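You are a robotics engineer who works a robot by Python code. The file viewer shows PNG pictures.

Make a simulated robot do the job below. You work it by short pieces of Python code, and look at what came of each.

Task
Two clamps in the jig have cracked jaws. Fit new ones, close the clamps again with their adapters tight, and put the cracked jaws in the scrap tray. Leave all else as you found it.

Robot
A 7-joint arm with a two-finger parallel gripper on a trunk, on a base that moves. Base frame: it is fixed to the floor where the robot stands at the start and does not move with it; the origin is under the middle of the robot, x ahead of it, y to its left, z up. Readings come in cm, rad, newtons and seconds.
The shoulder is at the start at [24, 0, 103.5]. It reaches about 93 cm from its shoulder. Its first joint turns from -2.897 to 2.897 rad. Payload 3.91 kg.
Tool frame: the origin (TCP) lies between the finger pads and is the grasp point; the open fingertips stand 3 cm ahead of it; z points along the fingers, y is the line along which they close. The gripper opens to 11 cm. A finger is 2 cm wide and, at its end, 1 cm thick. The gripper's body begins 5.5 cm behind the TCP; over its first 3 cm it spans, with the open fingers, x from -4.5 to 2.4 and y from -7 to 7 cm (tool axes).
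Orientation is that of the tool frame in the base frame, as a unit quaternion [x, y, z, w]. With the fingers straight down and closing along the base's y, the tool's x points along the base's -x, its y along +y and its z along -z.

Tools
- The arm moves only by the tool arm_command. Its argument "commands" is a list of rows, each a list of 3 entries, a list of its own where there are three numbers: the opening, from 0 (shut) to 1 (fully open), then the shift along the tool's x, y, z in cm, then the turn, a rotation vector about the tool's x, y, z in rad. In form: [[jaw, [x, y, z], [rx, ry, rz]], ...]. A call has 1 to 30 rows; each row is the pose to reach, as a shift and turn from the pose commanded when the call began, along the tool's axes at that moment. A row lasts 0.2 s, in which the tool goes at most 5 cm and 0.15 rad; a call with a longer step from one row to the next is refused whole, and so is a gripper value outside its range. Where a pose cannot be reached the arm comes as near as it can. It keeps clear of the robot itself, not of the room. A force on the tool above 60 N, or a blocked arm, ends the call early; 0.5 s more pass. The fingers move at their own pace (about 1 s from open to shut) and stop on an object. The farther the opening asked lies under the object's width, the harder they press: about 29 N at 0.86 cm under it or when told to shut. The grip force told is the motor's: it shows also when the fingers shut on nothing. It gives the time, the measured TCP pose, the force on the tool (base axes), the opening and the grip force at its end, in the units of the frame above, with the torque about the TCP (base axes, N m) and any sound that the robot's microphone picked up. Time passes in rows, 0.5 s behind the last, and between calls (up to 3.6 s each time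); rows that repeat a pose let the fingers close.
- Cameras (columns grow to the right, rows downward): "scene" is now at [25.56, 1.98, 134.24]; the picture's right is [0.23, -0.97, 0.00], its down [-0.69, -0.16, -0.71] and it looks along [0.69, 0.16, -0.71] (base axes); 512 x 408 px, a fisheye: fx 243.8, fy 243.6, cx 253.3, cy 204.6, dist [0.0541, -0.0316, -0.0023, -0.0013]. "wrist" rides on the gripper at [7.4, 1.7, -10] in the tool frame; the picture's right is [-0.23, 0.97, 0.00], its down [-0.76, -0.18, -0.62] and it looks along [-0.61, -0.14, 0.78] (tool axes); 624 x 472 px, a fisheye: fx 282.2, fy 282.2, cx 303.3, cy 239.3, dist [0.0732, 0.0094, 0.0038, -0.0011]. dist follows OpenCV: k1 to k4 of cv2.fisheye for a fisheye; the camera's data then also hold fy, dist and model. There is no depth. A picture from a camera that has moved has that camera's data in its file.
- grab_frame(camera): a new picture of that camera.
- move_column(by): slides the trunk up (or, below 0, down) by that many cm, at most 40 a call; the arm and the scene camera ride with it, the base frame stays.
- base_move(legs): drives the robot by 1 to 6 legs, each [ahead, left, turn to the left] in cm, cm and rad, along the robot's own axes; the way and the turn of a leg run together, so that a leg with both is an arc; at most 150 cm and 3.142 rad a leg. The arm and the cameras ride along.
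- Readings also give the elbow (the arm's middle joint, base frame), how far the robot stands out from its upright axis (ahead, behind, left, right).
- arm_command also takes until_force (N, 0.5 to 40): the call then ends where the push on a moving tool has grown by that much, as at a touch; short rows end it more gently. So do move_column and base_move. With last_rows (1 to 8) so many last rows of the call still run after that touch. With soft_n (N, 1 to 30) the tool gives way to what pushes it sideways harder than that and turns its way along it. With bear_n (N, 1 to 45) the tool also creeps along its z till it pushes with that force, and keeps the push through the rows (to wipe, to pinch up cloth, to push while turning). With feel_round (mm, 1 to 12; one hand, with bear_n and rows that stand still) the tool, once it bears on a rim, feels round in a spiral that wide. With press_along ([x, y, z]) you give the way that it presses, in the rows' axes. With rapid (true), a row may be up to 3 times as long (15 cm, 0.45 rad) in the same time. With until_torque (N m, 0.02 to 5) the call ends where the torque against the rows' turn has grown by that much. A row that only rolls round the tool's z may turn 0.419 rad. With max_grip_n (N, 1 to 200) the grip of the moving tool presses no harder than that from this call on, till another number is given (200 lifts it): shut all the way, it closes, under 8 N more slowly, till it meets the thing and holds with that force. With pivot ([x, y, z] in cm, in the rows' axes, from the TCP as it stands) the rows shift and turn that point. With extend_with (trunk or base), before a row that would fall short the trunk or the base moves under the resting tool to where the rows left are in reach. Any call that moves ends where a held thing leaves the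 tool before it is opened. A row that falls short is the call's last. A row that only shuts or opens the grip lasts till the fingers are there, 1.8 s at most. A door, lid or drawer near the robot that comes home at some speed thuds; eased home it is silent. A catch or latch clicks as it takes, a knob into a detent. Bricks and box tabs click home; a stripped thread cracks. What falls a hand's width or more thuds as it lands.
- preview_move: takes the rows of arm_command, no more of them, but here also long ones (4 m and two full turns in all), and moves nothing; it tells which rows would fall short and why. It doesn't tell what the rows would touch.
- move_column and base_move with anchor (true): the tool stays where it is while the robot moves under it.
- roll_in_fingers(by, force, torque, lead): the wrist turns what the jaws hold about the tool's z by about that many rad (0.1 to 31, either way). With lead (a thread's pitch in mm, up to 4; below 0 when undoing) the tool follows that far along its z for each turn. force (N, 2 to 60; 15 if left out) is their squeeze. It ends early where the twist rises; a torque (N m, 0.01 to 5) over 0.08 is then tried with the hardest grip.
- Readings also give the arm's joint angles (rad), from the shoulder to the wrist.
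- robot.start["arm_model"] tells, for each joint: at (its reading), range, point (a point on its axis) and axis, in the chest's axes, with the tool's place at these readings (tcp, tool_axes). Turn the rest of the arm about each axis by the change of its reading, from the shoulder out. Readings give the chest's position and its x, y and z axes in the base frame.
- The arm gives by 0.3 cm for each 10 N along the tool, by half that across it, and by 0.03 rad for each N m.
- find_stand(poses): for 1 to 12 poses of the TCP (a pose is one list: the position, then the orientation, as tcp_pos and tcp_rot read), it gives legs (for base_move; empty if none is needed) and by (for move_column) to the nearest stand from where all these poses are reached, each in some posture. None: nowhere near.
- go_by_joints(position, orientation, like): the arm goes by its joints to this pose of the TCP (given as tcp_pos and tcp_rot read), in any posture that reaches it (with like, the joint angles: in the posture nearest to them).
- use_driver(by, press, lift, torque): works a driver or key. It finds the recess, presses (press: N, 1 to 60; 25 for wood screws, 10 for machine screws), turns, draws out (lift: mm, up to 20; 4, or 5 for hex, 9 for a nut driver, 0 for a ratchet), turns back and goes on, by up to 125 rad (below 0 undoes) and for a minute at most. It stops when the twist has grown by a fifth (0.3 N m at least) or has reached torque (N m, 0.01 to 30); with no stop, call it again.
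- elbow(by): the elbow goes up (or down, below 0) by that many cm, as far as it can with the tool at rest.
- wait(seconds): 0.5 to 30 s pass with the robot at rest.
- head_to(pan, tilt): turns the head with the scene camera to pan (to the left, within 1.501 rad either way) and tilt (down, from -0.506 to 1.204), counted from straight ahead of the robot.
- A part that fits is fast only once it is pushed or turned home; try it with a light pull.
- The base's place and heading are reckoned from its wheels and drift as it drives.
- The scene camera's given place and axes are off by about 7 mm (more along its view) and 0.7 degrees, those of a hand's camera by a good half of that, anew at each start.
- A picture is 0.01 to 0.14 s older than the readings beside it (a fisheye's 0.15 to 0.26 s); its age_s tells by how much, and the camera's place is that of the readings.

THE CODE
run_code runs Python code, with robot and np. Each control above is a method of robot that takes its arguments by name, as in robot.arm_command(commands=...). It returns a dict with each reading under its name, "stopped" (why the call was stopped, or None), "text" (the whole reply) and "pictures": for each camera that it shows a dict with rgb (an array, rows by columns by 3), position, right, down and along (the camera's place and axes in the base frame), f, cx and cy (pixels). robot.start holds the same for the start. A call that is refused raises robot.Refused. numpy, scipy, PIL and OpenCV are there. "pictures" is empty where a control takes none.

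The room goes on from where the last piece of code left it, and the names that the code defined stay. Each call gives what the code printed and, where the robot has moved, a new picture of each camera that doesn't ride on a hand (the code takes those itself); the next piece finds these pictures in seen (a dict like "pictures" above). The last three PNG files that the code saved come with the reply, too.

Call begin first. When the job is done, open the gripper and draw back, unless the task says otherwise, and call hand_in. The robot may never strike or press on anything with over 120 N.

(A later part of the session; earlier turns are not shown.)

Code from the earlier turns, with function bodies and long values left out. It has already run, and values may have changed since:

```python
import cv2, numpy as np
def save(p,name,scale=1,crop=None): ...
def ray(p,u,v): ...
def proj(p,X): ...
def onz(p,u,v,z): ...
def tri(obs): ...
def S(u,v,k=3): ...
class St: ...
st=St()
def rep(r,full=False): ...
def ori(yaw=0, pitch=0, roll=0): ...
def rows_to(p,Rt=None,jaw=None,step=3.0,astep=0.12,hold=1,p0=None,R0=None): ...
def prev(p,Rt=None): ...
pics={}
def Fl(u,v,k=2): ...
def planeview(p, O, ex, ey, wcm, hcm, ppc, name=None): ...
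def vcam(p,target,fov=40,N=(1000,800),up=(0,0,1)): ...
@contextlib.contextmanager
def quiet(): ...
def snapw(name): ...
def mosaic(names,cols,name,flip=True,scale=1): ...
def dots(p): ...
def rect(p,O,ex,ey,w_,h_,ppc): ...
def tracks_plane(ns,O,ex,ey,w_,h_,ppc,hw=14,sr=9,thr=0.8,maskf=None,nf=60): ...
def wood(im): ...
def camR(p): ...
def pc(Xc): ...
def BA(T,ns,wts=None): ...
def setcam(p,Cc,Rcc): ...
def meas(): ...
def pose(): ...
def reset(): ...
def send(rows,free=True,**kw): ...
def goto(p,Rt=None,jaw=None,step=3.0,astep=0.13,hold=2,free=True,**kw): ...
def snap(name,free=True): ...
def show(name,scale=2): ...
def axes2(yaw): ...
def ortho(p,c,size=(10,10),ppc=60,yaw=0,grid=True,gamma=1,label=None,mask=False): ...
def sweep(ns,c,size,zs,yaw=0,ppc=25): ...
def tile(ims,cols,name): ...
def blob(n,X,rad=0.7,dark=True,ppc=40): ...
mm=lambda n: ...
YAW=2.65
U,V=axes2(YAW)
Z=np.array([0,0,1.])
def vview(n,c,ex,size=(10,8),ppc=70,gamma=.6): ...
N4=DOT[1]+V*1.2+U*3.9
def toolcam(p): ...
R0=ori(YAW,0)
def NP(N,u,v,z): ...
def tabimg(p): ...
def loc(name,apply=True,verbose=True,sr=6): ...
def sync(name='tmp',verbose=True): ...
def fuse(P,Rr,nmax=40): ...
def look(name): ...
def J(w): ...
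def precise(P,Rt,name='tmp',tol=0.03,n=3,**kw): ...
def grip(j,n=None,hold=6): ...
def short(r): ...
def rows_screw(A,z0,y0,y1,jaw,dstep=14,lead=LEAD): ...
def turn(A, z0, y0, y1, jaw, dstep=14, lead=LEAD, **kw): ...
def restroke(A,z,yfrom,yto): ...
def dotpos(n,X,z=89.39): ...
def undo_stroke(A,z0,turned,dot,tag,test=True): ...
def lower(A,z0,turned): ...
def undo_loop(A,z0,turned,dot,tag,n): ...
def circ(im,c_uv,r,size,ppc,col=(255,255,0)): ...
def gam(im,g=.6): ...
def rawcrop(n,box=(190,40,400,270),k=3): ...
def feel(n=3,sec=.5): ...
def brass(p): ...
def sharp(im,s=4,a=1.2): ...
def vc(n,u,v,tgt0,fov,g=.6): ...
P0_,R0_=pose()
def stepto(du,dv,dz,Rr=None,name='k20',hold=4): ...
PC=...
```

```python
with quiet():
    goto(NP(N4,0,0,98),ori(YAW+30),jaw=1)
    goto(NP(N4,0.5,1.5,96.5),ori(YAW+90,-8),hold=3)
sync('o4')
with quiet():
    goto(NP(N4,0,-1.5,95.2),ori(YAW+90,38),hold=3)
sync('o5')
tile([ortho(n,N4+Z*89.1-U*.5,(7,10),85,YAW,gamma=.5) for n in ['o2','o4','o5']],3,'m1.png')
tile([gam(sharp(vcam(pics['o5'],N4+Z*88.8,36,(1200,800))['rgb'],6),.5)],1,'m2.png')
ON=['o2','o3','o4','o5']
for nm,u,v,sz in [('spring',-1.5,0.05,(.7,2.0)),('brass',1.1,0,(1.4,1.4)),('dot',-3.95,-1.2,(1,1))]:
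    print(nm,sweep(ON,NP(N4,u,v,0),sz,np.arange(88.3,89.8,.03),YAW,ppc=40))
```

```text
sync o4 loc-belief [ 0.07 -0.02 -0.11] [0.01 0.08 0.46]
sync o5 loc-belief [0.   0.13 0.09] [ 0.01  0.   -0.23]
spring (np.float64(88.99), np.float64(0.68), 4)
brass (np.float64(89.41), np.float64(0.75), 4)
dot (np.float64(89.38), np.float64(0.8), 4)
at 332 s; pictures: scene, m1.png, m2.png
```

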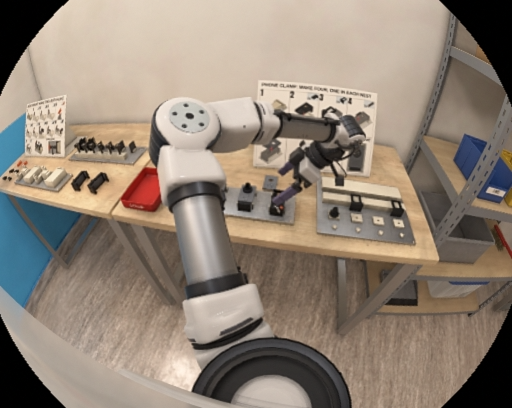

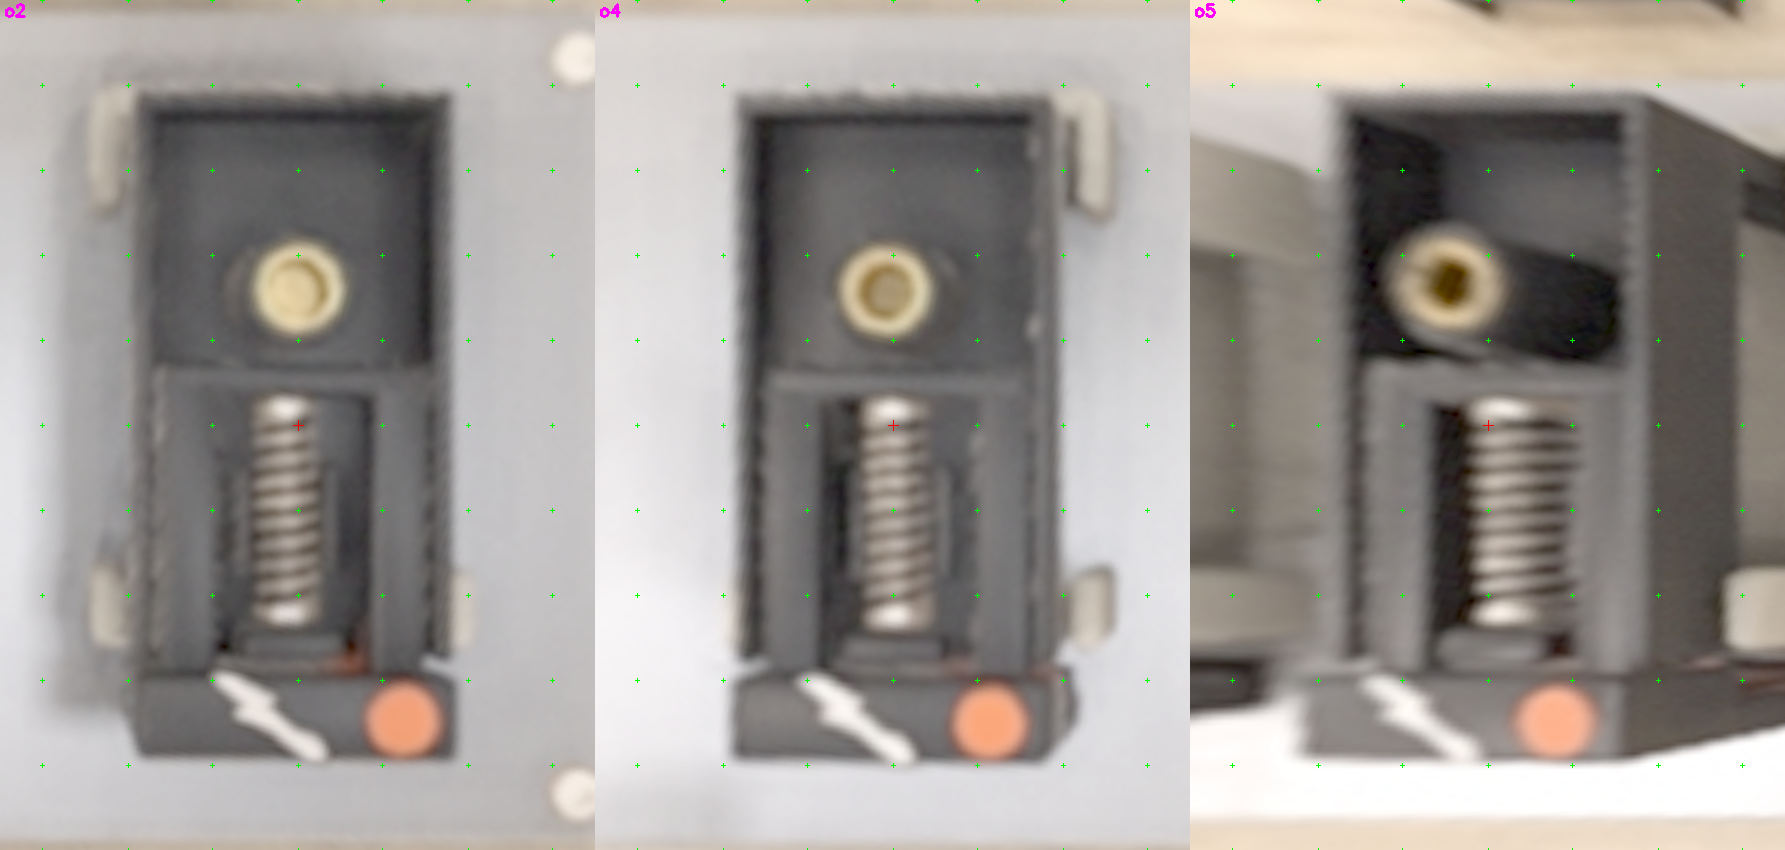

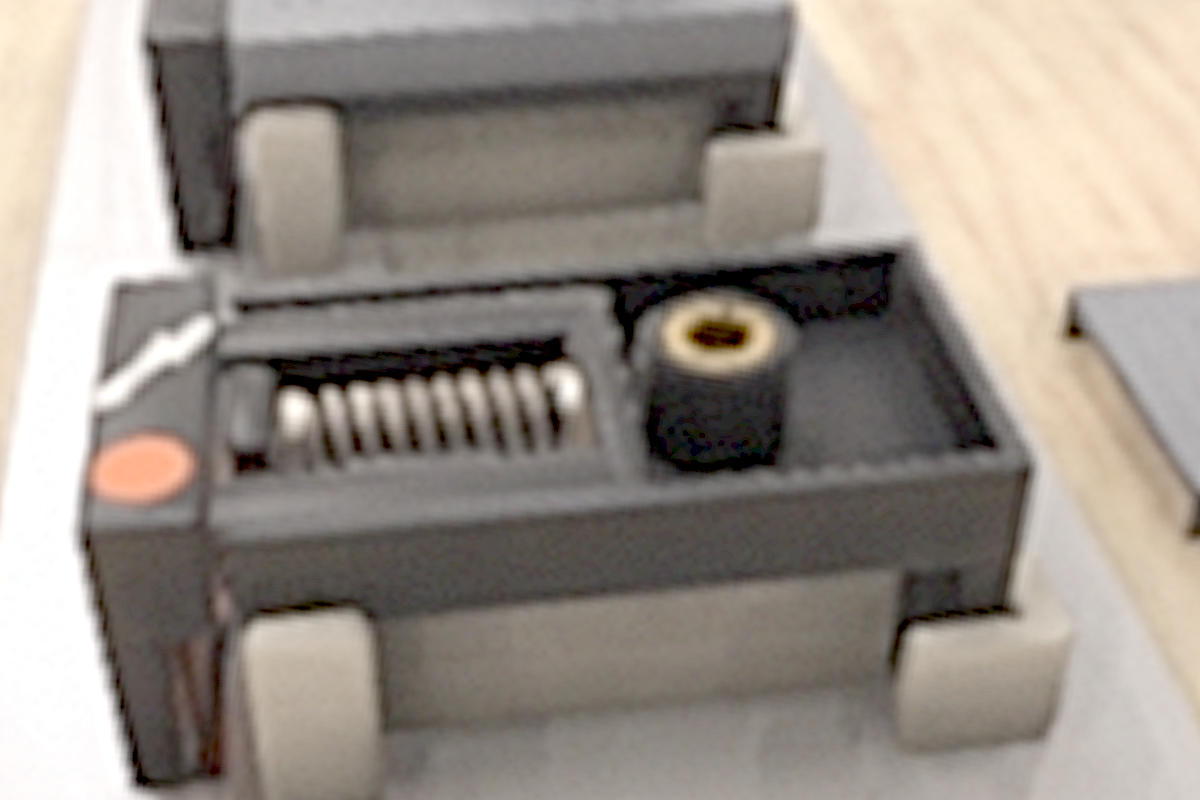

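```python
JA=np.array([80.3,-17.25,0]);JB=np.array([81.0,-30.7,0])
PQ=['p0','p1','p2','p4','p5','q0']
print(sweep(PQ,JA+U*1.5,(3.6,1.6),np.arange(87.5,89.6,.03),YAW,ppc=30))
tile([ortho(n,JA+Z*88.7,(6,8),75,YAW,gamma=.5) for n in ['p1','p2','p5','q0']]+[ortho(n,JB+Z*88.7,(6,8),75,YAW,gamma=.5) for n in ['p2','p3','p4','p5']],4,'m1.png')
tile([vview('q0',JA-V*1.85+Z*88,U,(8,6),100,.45),vview('o5',N4-V*1.85+Z*88-U*2,U,(8,6),100,.45)],2,'m2.png')
```

```text
(np.float64(88.13), np.float64(0.41), 6)
at 332 s; pictures: m1.png, m2.png
```

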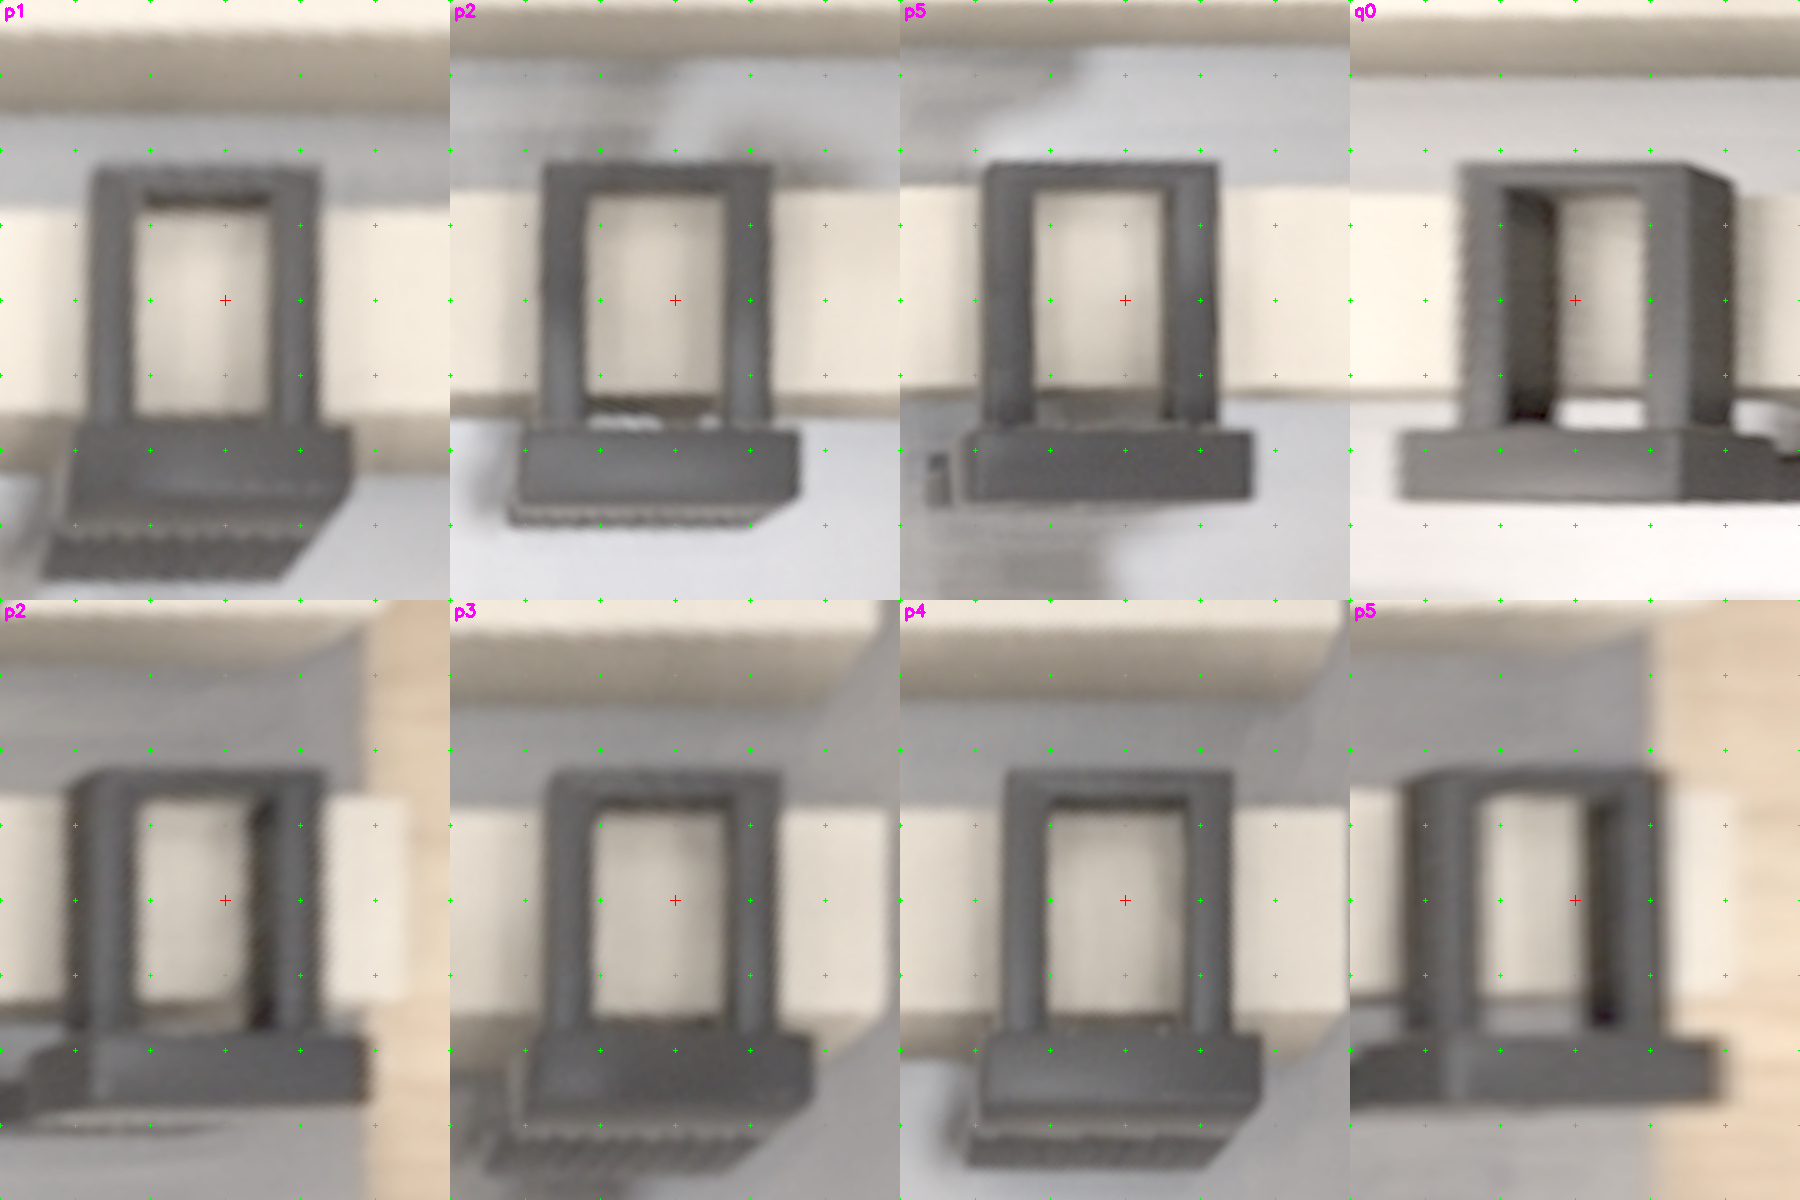

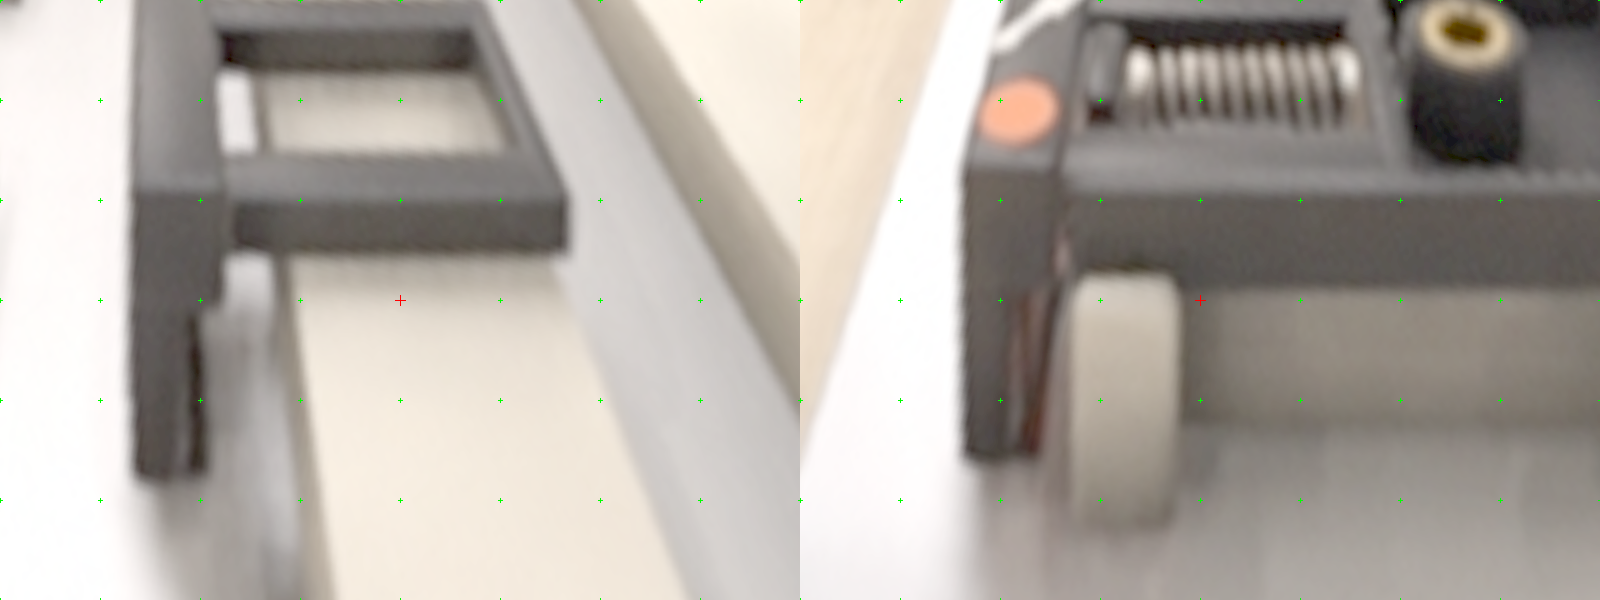

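```python
with quiet():
    goto(NP(N4,0,-1,99),ori(YAW+70,15))
    goto(NP(N4,-4.55,0,96),R0,jaw=J(5.0))
precise(NP(N4,-4.55,0.02,93),R0,'g0',n=1)
precise(NP(N4,-4.55,0.02,90.5),R0,'g1',n=2,step=.6,tol=.05)
tile([ortho('g1',N4+Z*89.1-U*2.5,(8,9),90,YAW,gamma=.5),rawcrop('g1',(170,100,440,370))],2,'m1.png')
```

```text
sync g0 loc-belief [-0.03 -0.05  0.11] [-0.08 -0.11 -0.14]
t 337.3 p [70.04  5.61 93.06] rot(deg vs down) [ 0.  -0.1  2.5] F [-0.1, -0.2, 0.1] T [0.04, -0.02, 0.0] w 5.0 gf 0.0 stop None
    ['mean force: [0.3, -0.3, -0.4]', "joints allow a turn about the tool's z of: [3.84, -2.269]"]
sync g1 loc-belief [-0.04  0.03 -0.08] [-0.09 -0.06 -0.13]
sync g1 loc-belief [ 0.06  0.06 -0.07] [-0.06 -0.06  0.38]
t 339.9 p [69.96  5.62 90.44] rot(deg vs down) [0.1 0.  3. ] F [-0.7, 0.1, 1.0] T [0.01, -0.01, -0.01] w 5.0 gf 0.1 stop None
    ['mean force: [0.01, -0.12, -0.23]', "joints allow a turn about the tool's z of: [3.84, -2.269]"]
at 340 s; pictures: scene, m1.png
```

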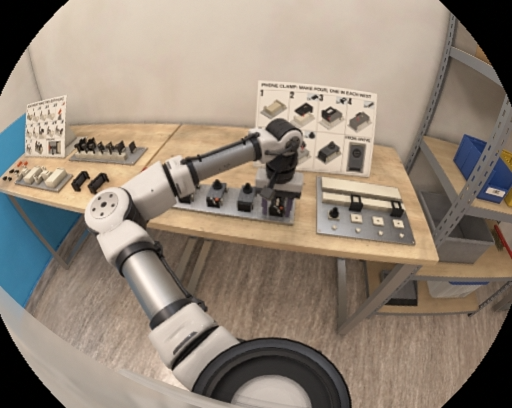

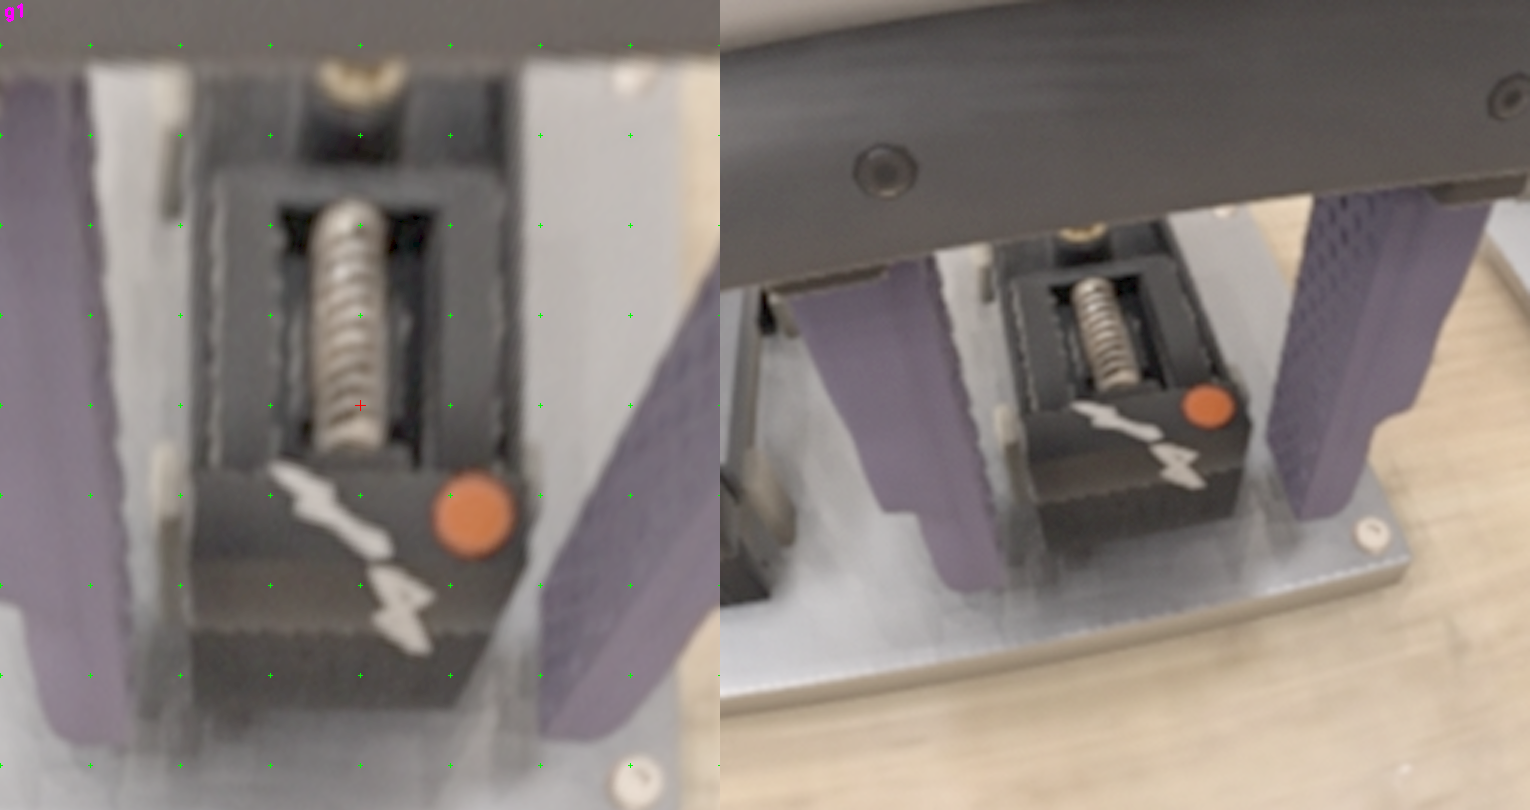

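```python
with quiet(): goto(NP(N4,-4.55,0.03,90.5),ori(2.8),hold=3)
r=grip(0,15)
sync('g2')
P0_,R0_=pose()
def stepto(du,dv,dz,Rr=None,name='k20',hold=3,step=.05,**kw):
    with quiet(): r=goto(P0_+U*du+V*dv+Z*dz,Rr or R0_,step=step,astep=.008,hold=hold,free=False,**kw); o=look(name)
    if o is None: o=pics[name]['tcp']
    d=o[0]-P0_
    print((du,dv,dz),'d',np.array([d@U,d@V,d[2]]).round(2),'rot',np.degrees((o[1]*R0_.inv()).as_rotvec()).round(1),'F',r.get('mean force',r['contact_force']),'T',r['torque'],r.get('heard'),r['stopped'],'w',r['grip_width'])
    return r
stepto(.08,0,0,name='g3')
stepto(.08,0,.3,name='g4')
tile([ortho(n,N4+Z*89.0-U*1.5,(6,7),100,YAW,gamma=.5) for n in ['g2','g3','g4']],3,'m1.png')
```

```text
t 343.2 p [69.97  5.53 90.47] rot(deg vs down) [0.5 0.  2.5] F [0.4, 0.5, -0.4] T [0.04, 0.04, -0.05] w 3.75 gf 14.0 stop None
    ['mean force: [0.02, 0.07, -0.01]', "joints allow a turn about the tool's z of: [3.84, -2.269]"]
    meas-cmd [-0.01 -0.1  -0.03] [ 0.4  0.  -0.3]
sync g2 loc-belief [-0.01 -0.09  0.04] [ 0.44  0.07 -0.26]
(0.08, 0, 0) d [ 0.09  0.02 -0.  ] rot [ 0.  0. -0.] F [-0.74, 0.07, 0.21] T [0.02, 0.01, 0.0] None None w 3.75
(0.08, 0, 0.3) d [0.09 0.03 0.2 ] rot [0. 0. 0.] F [-0.22, 0.26, -0.3] T [-0.02, 0.01, -0.02] None None w 3.75
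at 346 s; pictures: scene, m1.png
```

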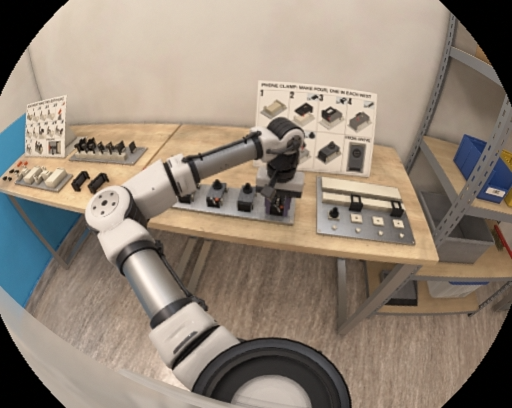

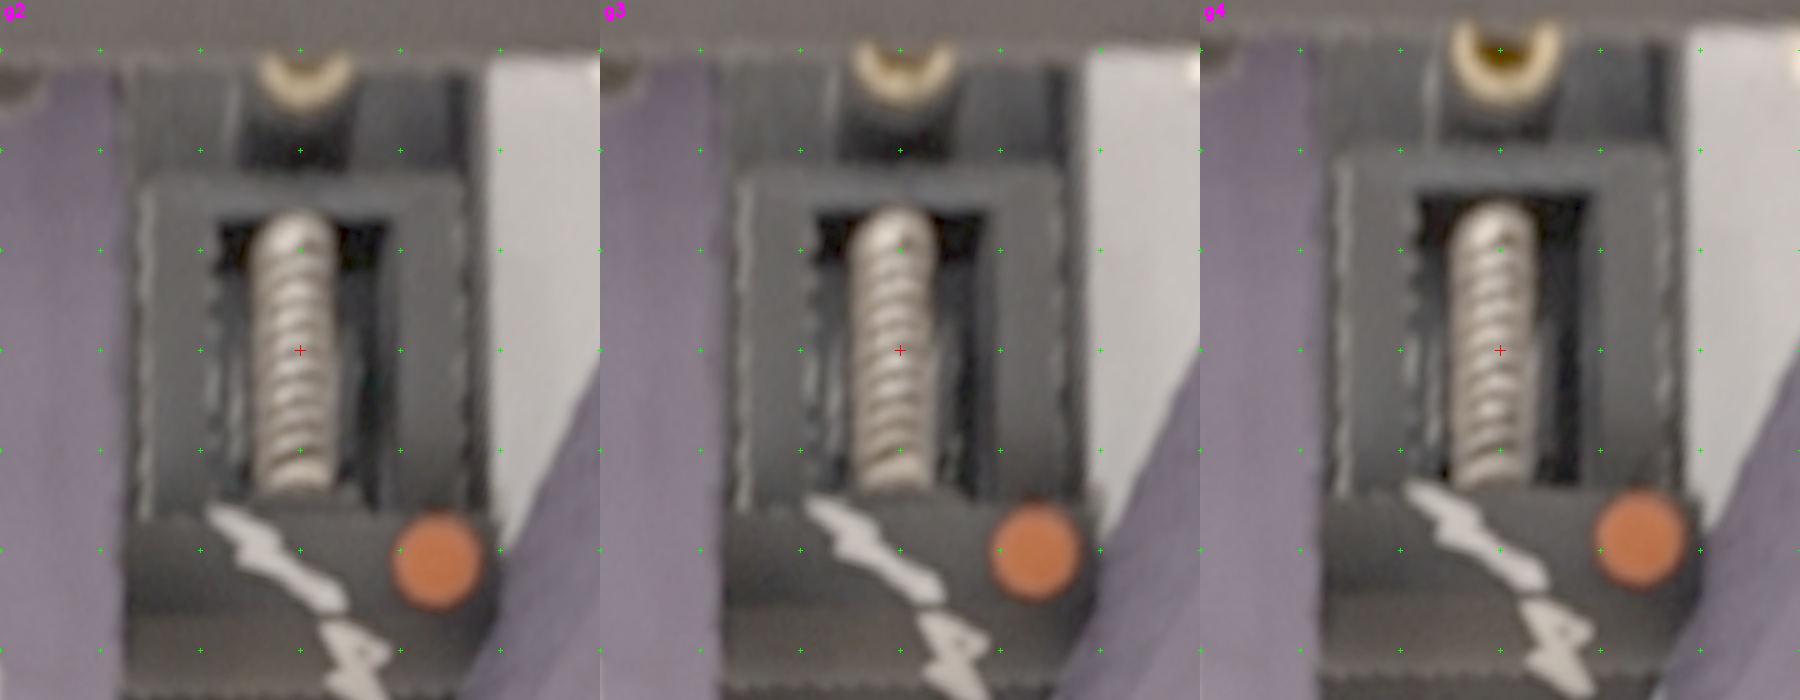

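```python
stepto(.06,0,.65,name='g5')
stepto(.04,0,1.1,name='g6',step=.08)
tile([ortho(n,N4+Z*89.0-U*1.5,(6,7),100,YAW,gamma=.5) for n in ['g4','g5','g6']],3,'m1.png')
```

```text
(0.06, 0, 0.65) d [ 0.09 -0.05  0.56] rot [-0.  0.  0.] F [-0.32, 0.14, -0.12] T [0.04, 0.01, 0.02] None None w 3.75
(0.04, 0, 1.1) d [ 0.1  -0.06  1.02] rot [-0. -0.  0.] F [-0.49, -0.41, -0.17] T [0.02, 0.01, 0.04] None None w 3.75
at 350 s; pictures: scene, m1.png
```

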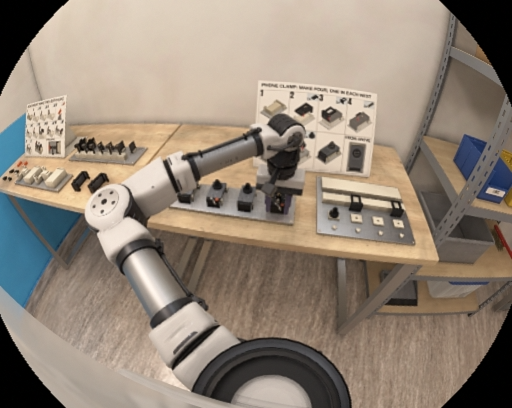

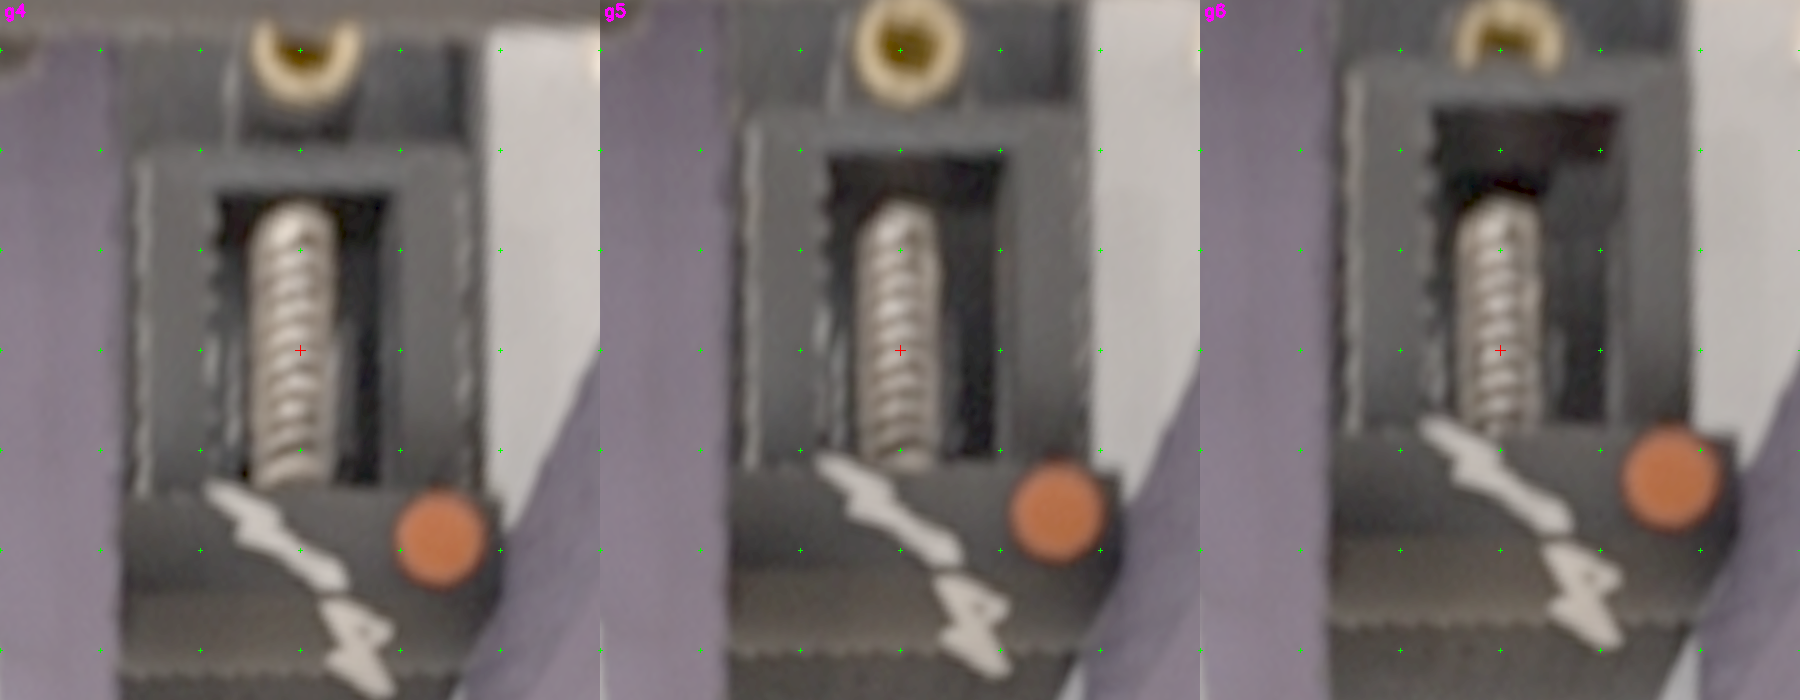

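```python
JAWgrasp=(P0_.copy(),R0_)
with quiet():
    goto(P0_+Z*1.5-U*.35,R0_,step=.2,free=False)
    goto(P0_+Z*8-U*.5,R0_,step=1.2)
sync('g7')
with quiet(): goto([64,44,99],R0,hold=3)
snap('tr0',free=True);show('tr0')
print(tri([(pics['tr0'],*Fl(400,500)),(pics['j2'],*Fl(277,543))]))
tile([ortho(n,[72,46.5,88.3],(18,24),30,0) for n in ['tr0','j2','c10']],3,'m1.png')
```

```text
sync g7 loc-belief [ 0.07 -0.01  0.03] [ 0.02  0.01 -0.01]
(array([118.04,  77.4 ,  33.4 ]), [2.23, 2.23])
at 357 s; pictures: scene, tr0.png, m1.png
```

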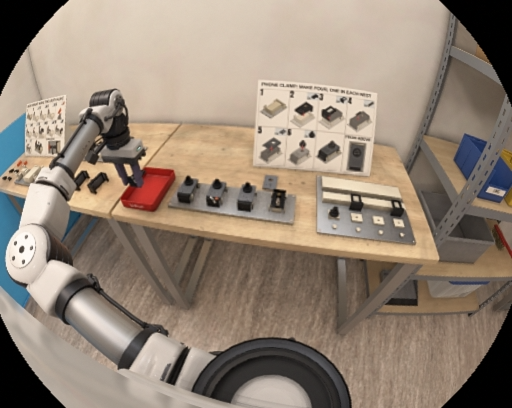

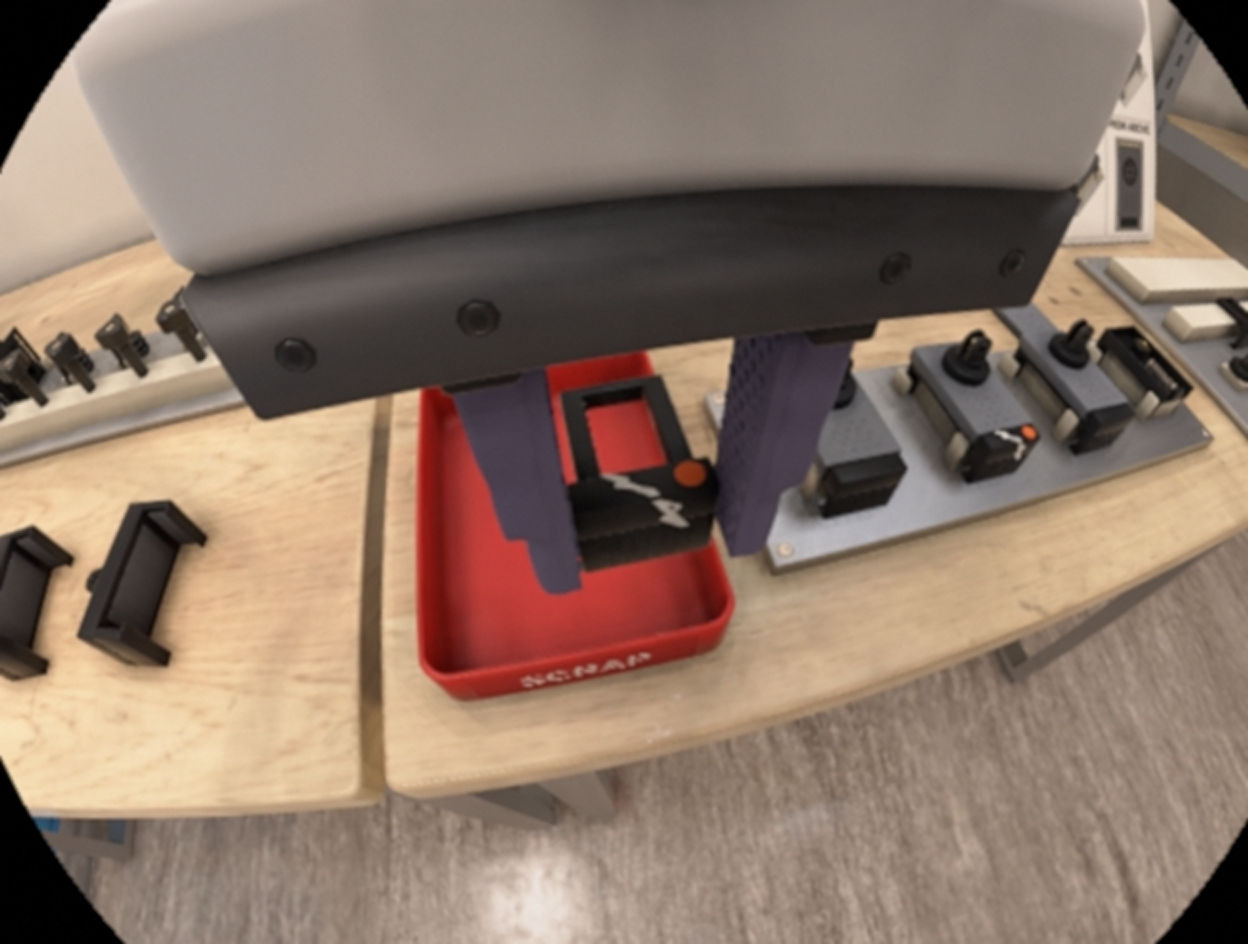

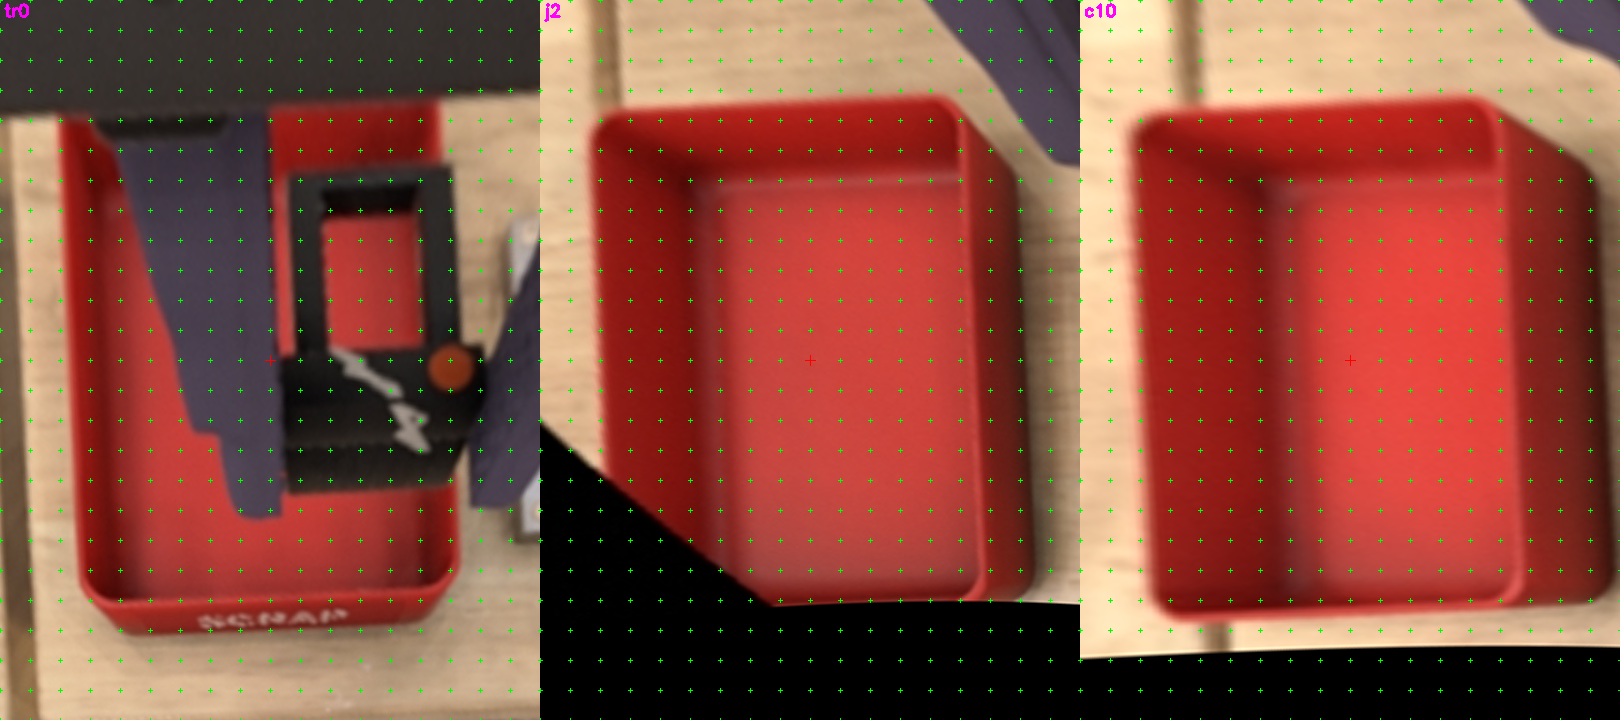

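```python
Rs=ori(YAW,-22)
prev([74,46.7,96],Rs)
with quiet(): r=goto([74,46.7,96],Rs)
rep(r)
with quiet(): r=goto([74,46.7,90.4],Rs,step=1.2)
rep(r)
r=goto([74,46.7,88.9],Rs,step=.1,until_force=2.5,free=False)
```

```text
would fall short: row 4 (row 4: joint 6 at its end (1 is at the shoulder); short by 2.2 cm and 0.087 rad; no clear posture reaches the last pose from here; it does with the base 7.1 cm ahead and 7.1 to the left; it does with the tool turned by [0.367, -0.349, -0.14] rad about the base axes; with extend_with the robot looks for a place from which the rows are in reach)
t 357.9 p [71.65 46.25 96.19] rot(deg vs down) [-0.5 17.4  2.8] F [0.2, 0.9, -0.1] T [0.0, 0.0, -0.01] w 3.75 gf 14.3 stop None
    ['out of reach, approached as far as the arm can: row 4 (row 4: joint 6 at its end (1 is at the shoulder); short by 2.2 cm and 0.087 rad)', "joints allow a turn about the tool's z of: [2.443, -3.665]"]
t 358.8 p [71.72 46.21 95.94] rot(deg vs down) [-0.7 17.6  2.6] F [0.0, 0.4, -0.3] T [-0.03, -0.02, 0.0] w 3.75 gf 14.1 stop None
    ['out of reach, approached as far as the arm can: row 1 (row 1: joint 6 at its end (1 is at the shoulder); short by 0.8 cm and 0.017 rad)', "joints allow a turn about the tool's z of: [2.443, -3.665]"]
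t 360.9 p [71.86 46.05 95.25] rot(deg vs down) [-0.7 18.   2.8] F [-0.8, -0.9, 0.1] T [0.02, 0.03, 0.0] w 3.75 gf 14.8 stop None
    ['out of reach, approached as far as the arm can: row 7 (row 7: joint 6 at its end (1 is at the shoulder); short by 0.3 cm and 0.0 rad)', "joints allow a turn about the tool's z of: [2.443, -3.665]"]
    meas-cmd [-0.77 -0.36  2.13] [-0.  -1.4  0.1]
t 363.5 p [72.1  45.89 94.43] rot(deg vs down) [-0.5 18.5  2.9] F [0.4, -0.4, -0.1] T [0.0, -0.02, 0.0] w 3.75 gf 13.7 stop None
    ['out of reach, approached as far as the arm can: row 12 (row 12: the arm is stretched; short by 0.3 cm and 0.0 rad)', "joints allow a turn about the tool's z of: [2.443, -3.665]"]
    meas-cmd [-1.44 -0.71  4.12] [ 0.2 -2.6  0.2]
t 366.2 p [72.15 45.61 93.67] rot(deg vs down) [-0.6 19.   2.9] F [-0.2, -0.2, -0.7] T [-0.02, 0.0, 0.01] w 3.75 gf 14.2 stop None
    ['out of reach, approached as far as the arm can: row 10 (row 10: the arm is stretched; short by 0.3 cm and 0.0 rad)', "joints allow a turn about the tool's z of: [2.443, -3.665]"]
    meas-cmd [-1.85 -1.09  4.77] [ 0.1 -3.   0.3]
at 366 s; pictures: scene
```

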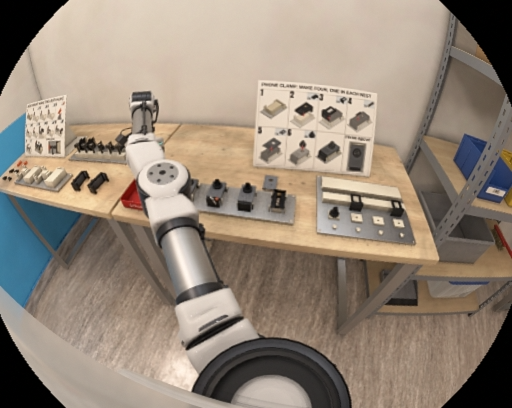

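```python
reset()
r=goto([71.5,46,95],ori(YAW,-6),step=1,astep=.06)
print(st.r['joint angles'],st.r['trunk travel left (down, up)'],st.r['elbow'])
for P,pi_ in [([73,46.6,89],-8),([73,46.6,89],-4),([73,46.6,89],0),([68,46.4,89],-10)]: print(P,pi_);prev(P,ori(YAW,pi_))
```

```text
t 367.7 p [71.57 46.12 94.93] rot(deg vs down) [0.  6.  2.5] F [0.0, 0.2, -0.5] T [-0.01, -0.02, -0.04] w 3.75 gf 14.1 stop None
    ['mean force: [0.03, -0.31, 0.05]', "joints allow a turn about the tool's z of: [2.618, -3.316]"]
    meas-cmd [ 0.07  0.12 -0.07] [ 0.1 -0.  -0.1]
[-1.162, 1.77, 1.587, 0.812, -1.695, -1.796, 0.304] [-54.6, 13.6] [41.14, 31.15, 110.6]
[73, 46.6, 89] -8
every row is in reach
[73, 46.6, 89] -4
every row is in reach
[73, 46.6, 89] 0
every row is in reach
[68, 46.4, 89] -10
every row is in reach
at 368 s; pictures: scene
```

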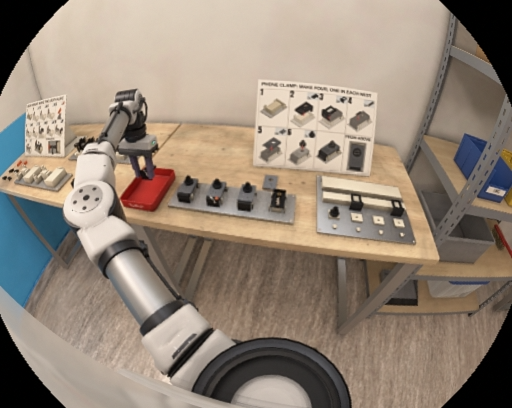

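```python
Rs=ori(YAW,-7)
with quiet(): r=goto([72.8,46.6,90.4],Rs,step=1.2)
rep(r)
r=goto([72.8,46.6,89.0],Rs,step=.1,until_force=2.5,free=False)
grip(J(5.2),hold=5)
with quiet(): r=goto([71.5,46.4,98],ori(YAW,0),step=1.5,hold=3)
rep(r)
snap('tr1');show('tr1')
```

```text
t 369.0 p [72.83 46.66 90.47] rot(deg vs down) [0.2 7.  2.5] F [1.0, 0.1, -1.7] T [-0.03, -0.02, -0.02] w 3.75 gf 14.3 stop None
    ['mean force: [0.22, -0.24, -0.08]', "joints allow a turn about the tool's z of: [2.618, -3.316]"]
t 371.5 p [72.78 46.61 89.89] rot(deg vs down) [-0.2  7.   2.5] F [-1.0, -0.5, 1.0] T [0.04, -0.01, -0.01] w 3.75 gf 14.3 stop stopped in row 10: the force on the tool changed by as much as was asked; the commanded pose now lies on the row's line, as far along as the tool got
    ["joints allow a turn about the tool's z of: [2.618, -3.316]", "stopped in row 10: the force on the tool changed by as much as was asked; the commanded pose now lies on the row's line, as far along as the tool got"]
    meas-cmd [-0.02  0.01  0.89] [-0.1 -0.  -0.1]
    (reset)
t 373.1 p [72.76 46.69 89.81] rot(deg vs down) [-0.2  7.   2.5] F [0.7, 1.0, -0.6] T [0.0, -0.02, 0.03] w 5.25 gf 0.0 stop None
    ['mean force: [0.03, 0.08, 0.16]', "joints allow a turn about the tool's z of: [2.618, -3.316]"]
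    meas-cmd [-0.02  0.08 -0.08] [0. 0. 0.]
t 375.0 p [71.59 46.51 98.1 ] rot(deg vs down) [0.2 0.1 2.4] F [-0.8, 0.0, 0.3] T [-0.02, 0.01, 0.02] w 5.25 gf 0.1 stop None
    ['mean force: [-0.15, 0.18, -0.07]', "joints allow a turn about the tool's z of: [2.618, -3.316]"]
at 375 s; pictures: scene, tr1.png
```

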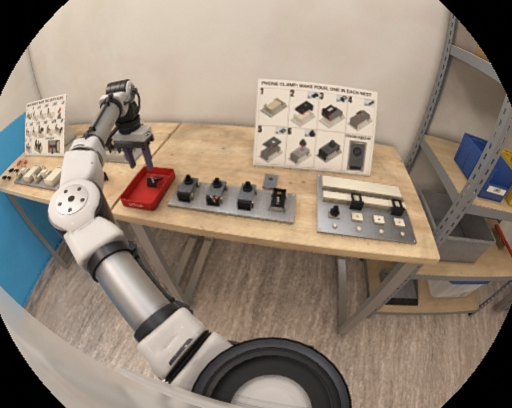

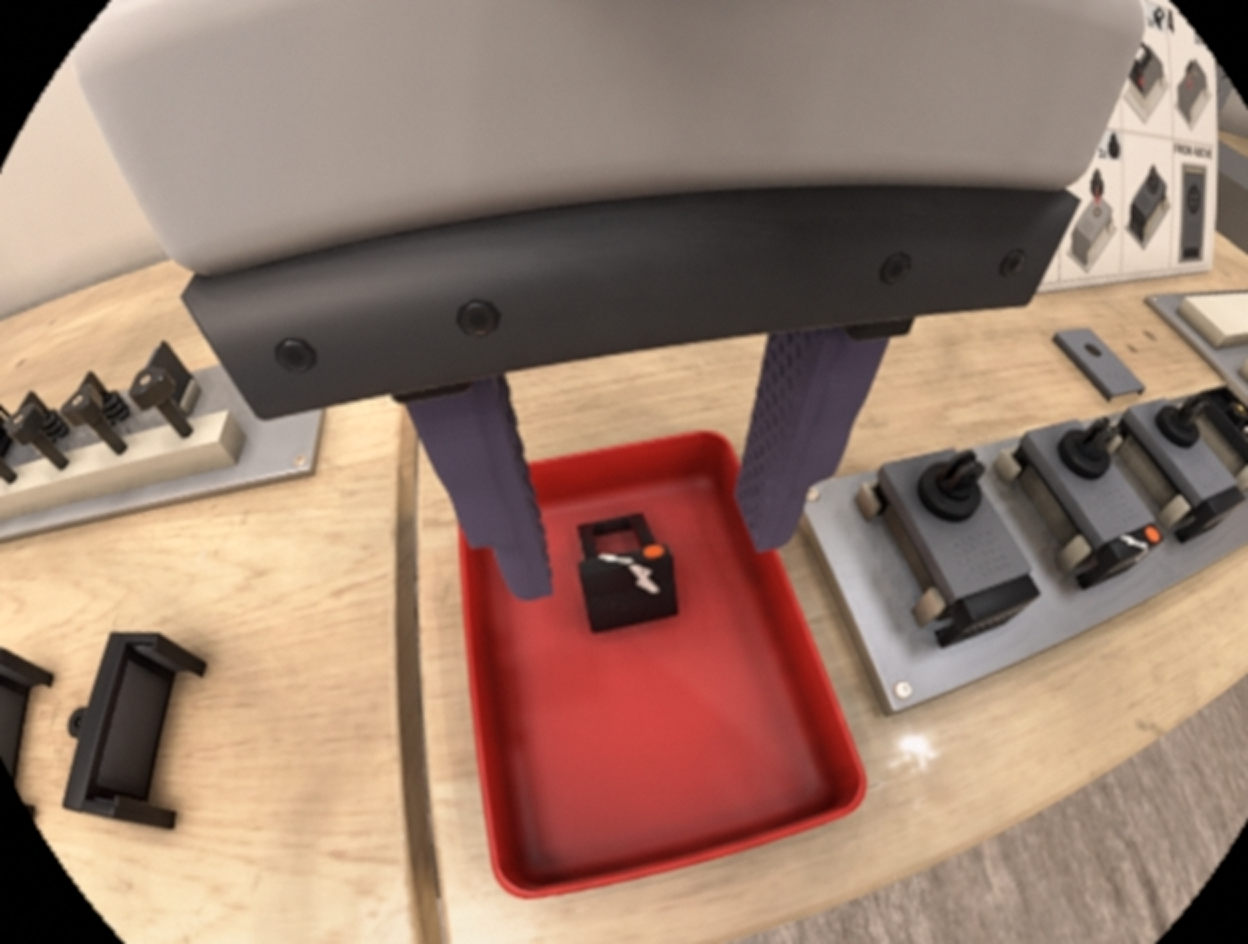

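```python
with quiet():
    goto([73,25,100],R0,step=4)
    goto(NP(N4,4,-1.5,95.5),ori(YAW,-12),jaw=J(8),hold=3)
sync('o6')
with quiet():
    goto(NP(JA,2,-1.5,97),R0,hold=3)
sync('n0')
with quiet():
    goto(NP(JA,-2.75,0.2,94.0),R0,jaw=J(5.0),hold=3)
sync('n1')
print(sweep(['n0','n1','p5','q0','p2'],NP(JA,-1.7,.2,0),(4.6,2.6),np.arange(88,89.6,.03),YAW,ppc=30))
tile([ortho('o6',N4+Z*89.1-U*.5,(6,9),90,YAW,gamma=.5)]+[ortho(n,JA+Z*88.85,(6,9),90,YAW,gamma=.5) for n in ['n0','n1']],3,'m1.png')
```

```text
sync o6 loc-belief [0.03 0.02 0.05] [-0.04  0.18  0.04]
sync n0 loc-belief [-0.1   0.09 -0.11] [-0.09 -0.16  0.14]
sync n1 loc-belief [ 0.11  0.16 -0.1 ] [0.1  0.07 0.11]
(np.float64(88.09), np.float64(0.39), 5)
at 383 s; pictures: scene, m1.png
```

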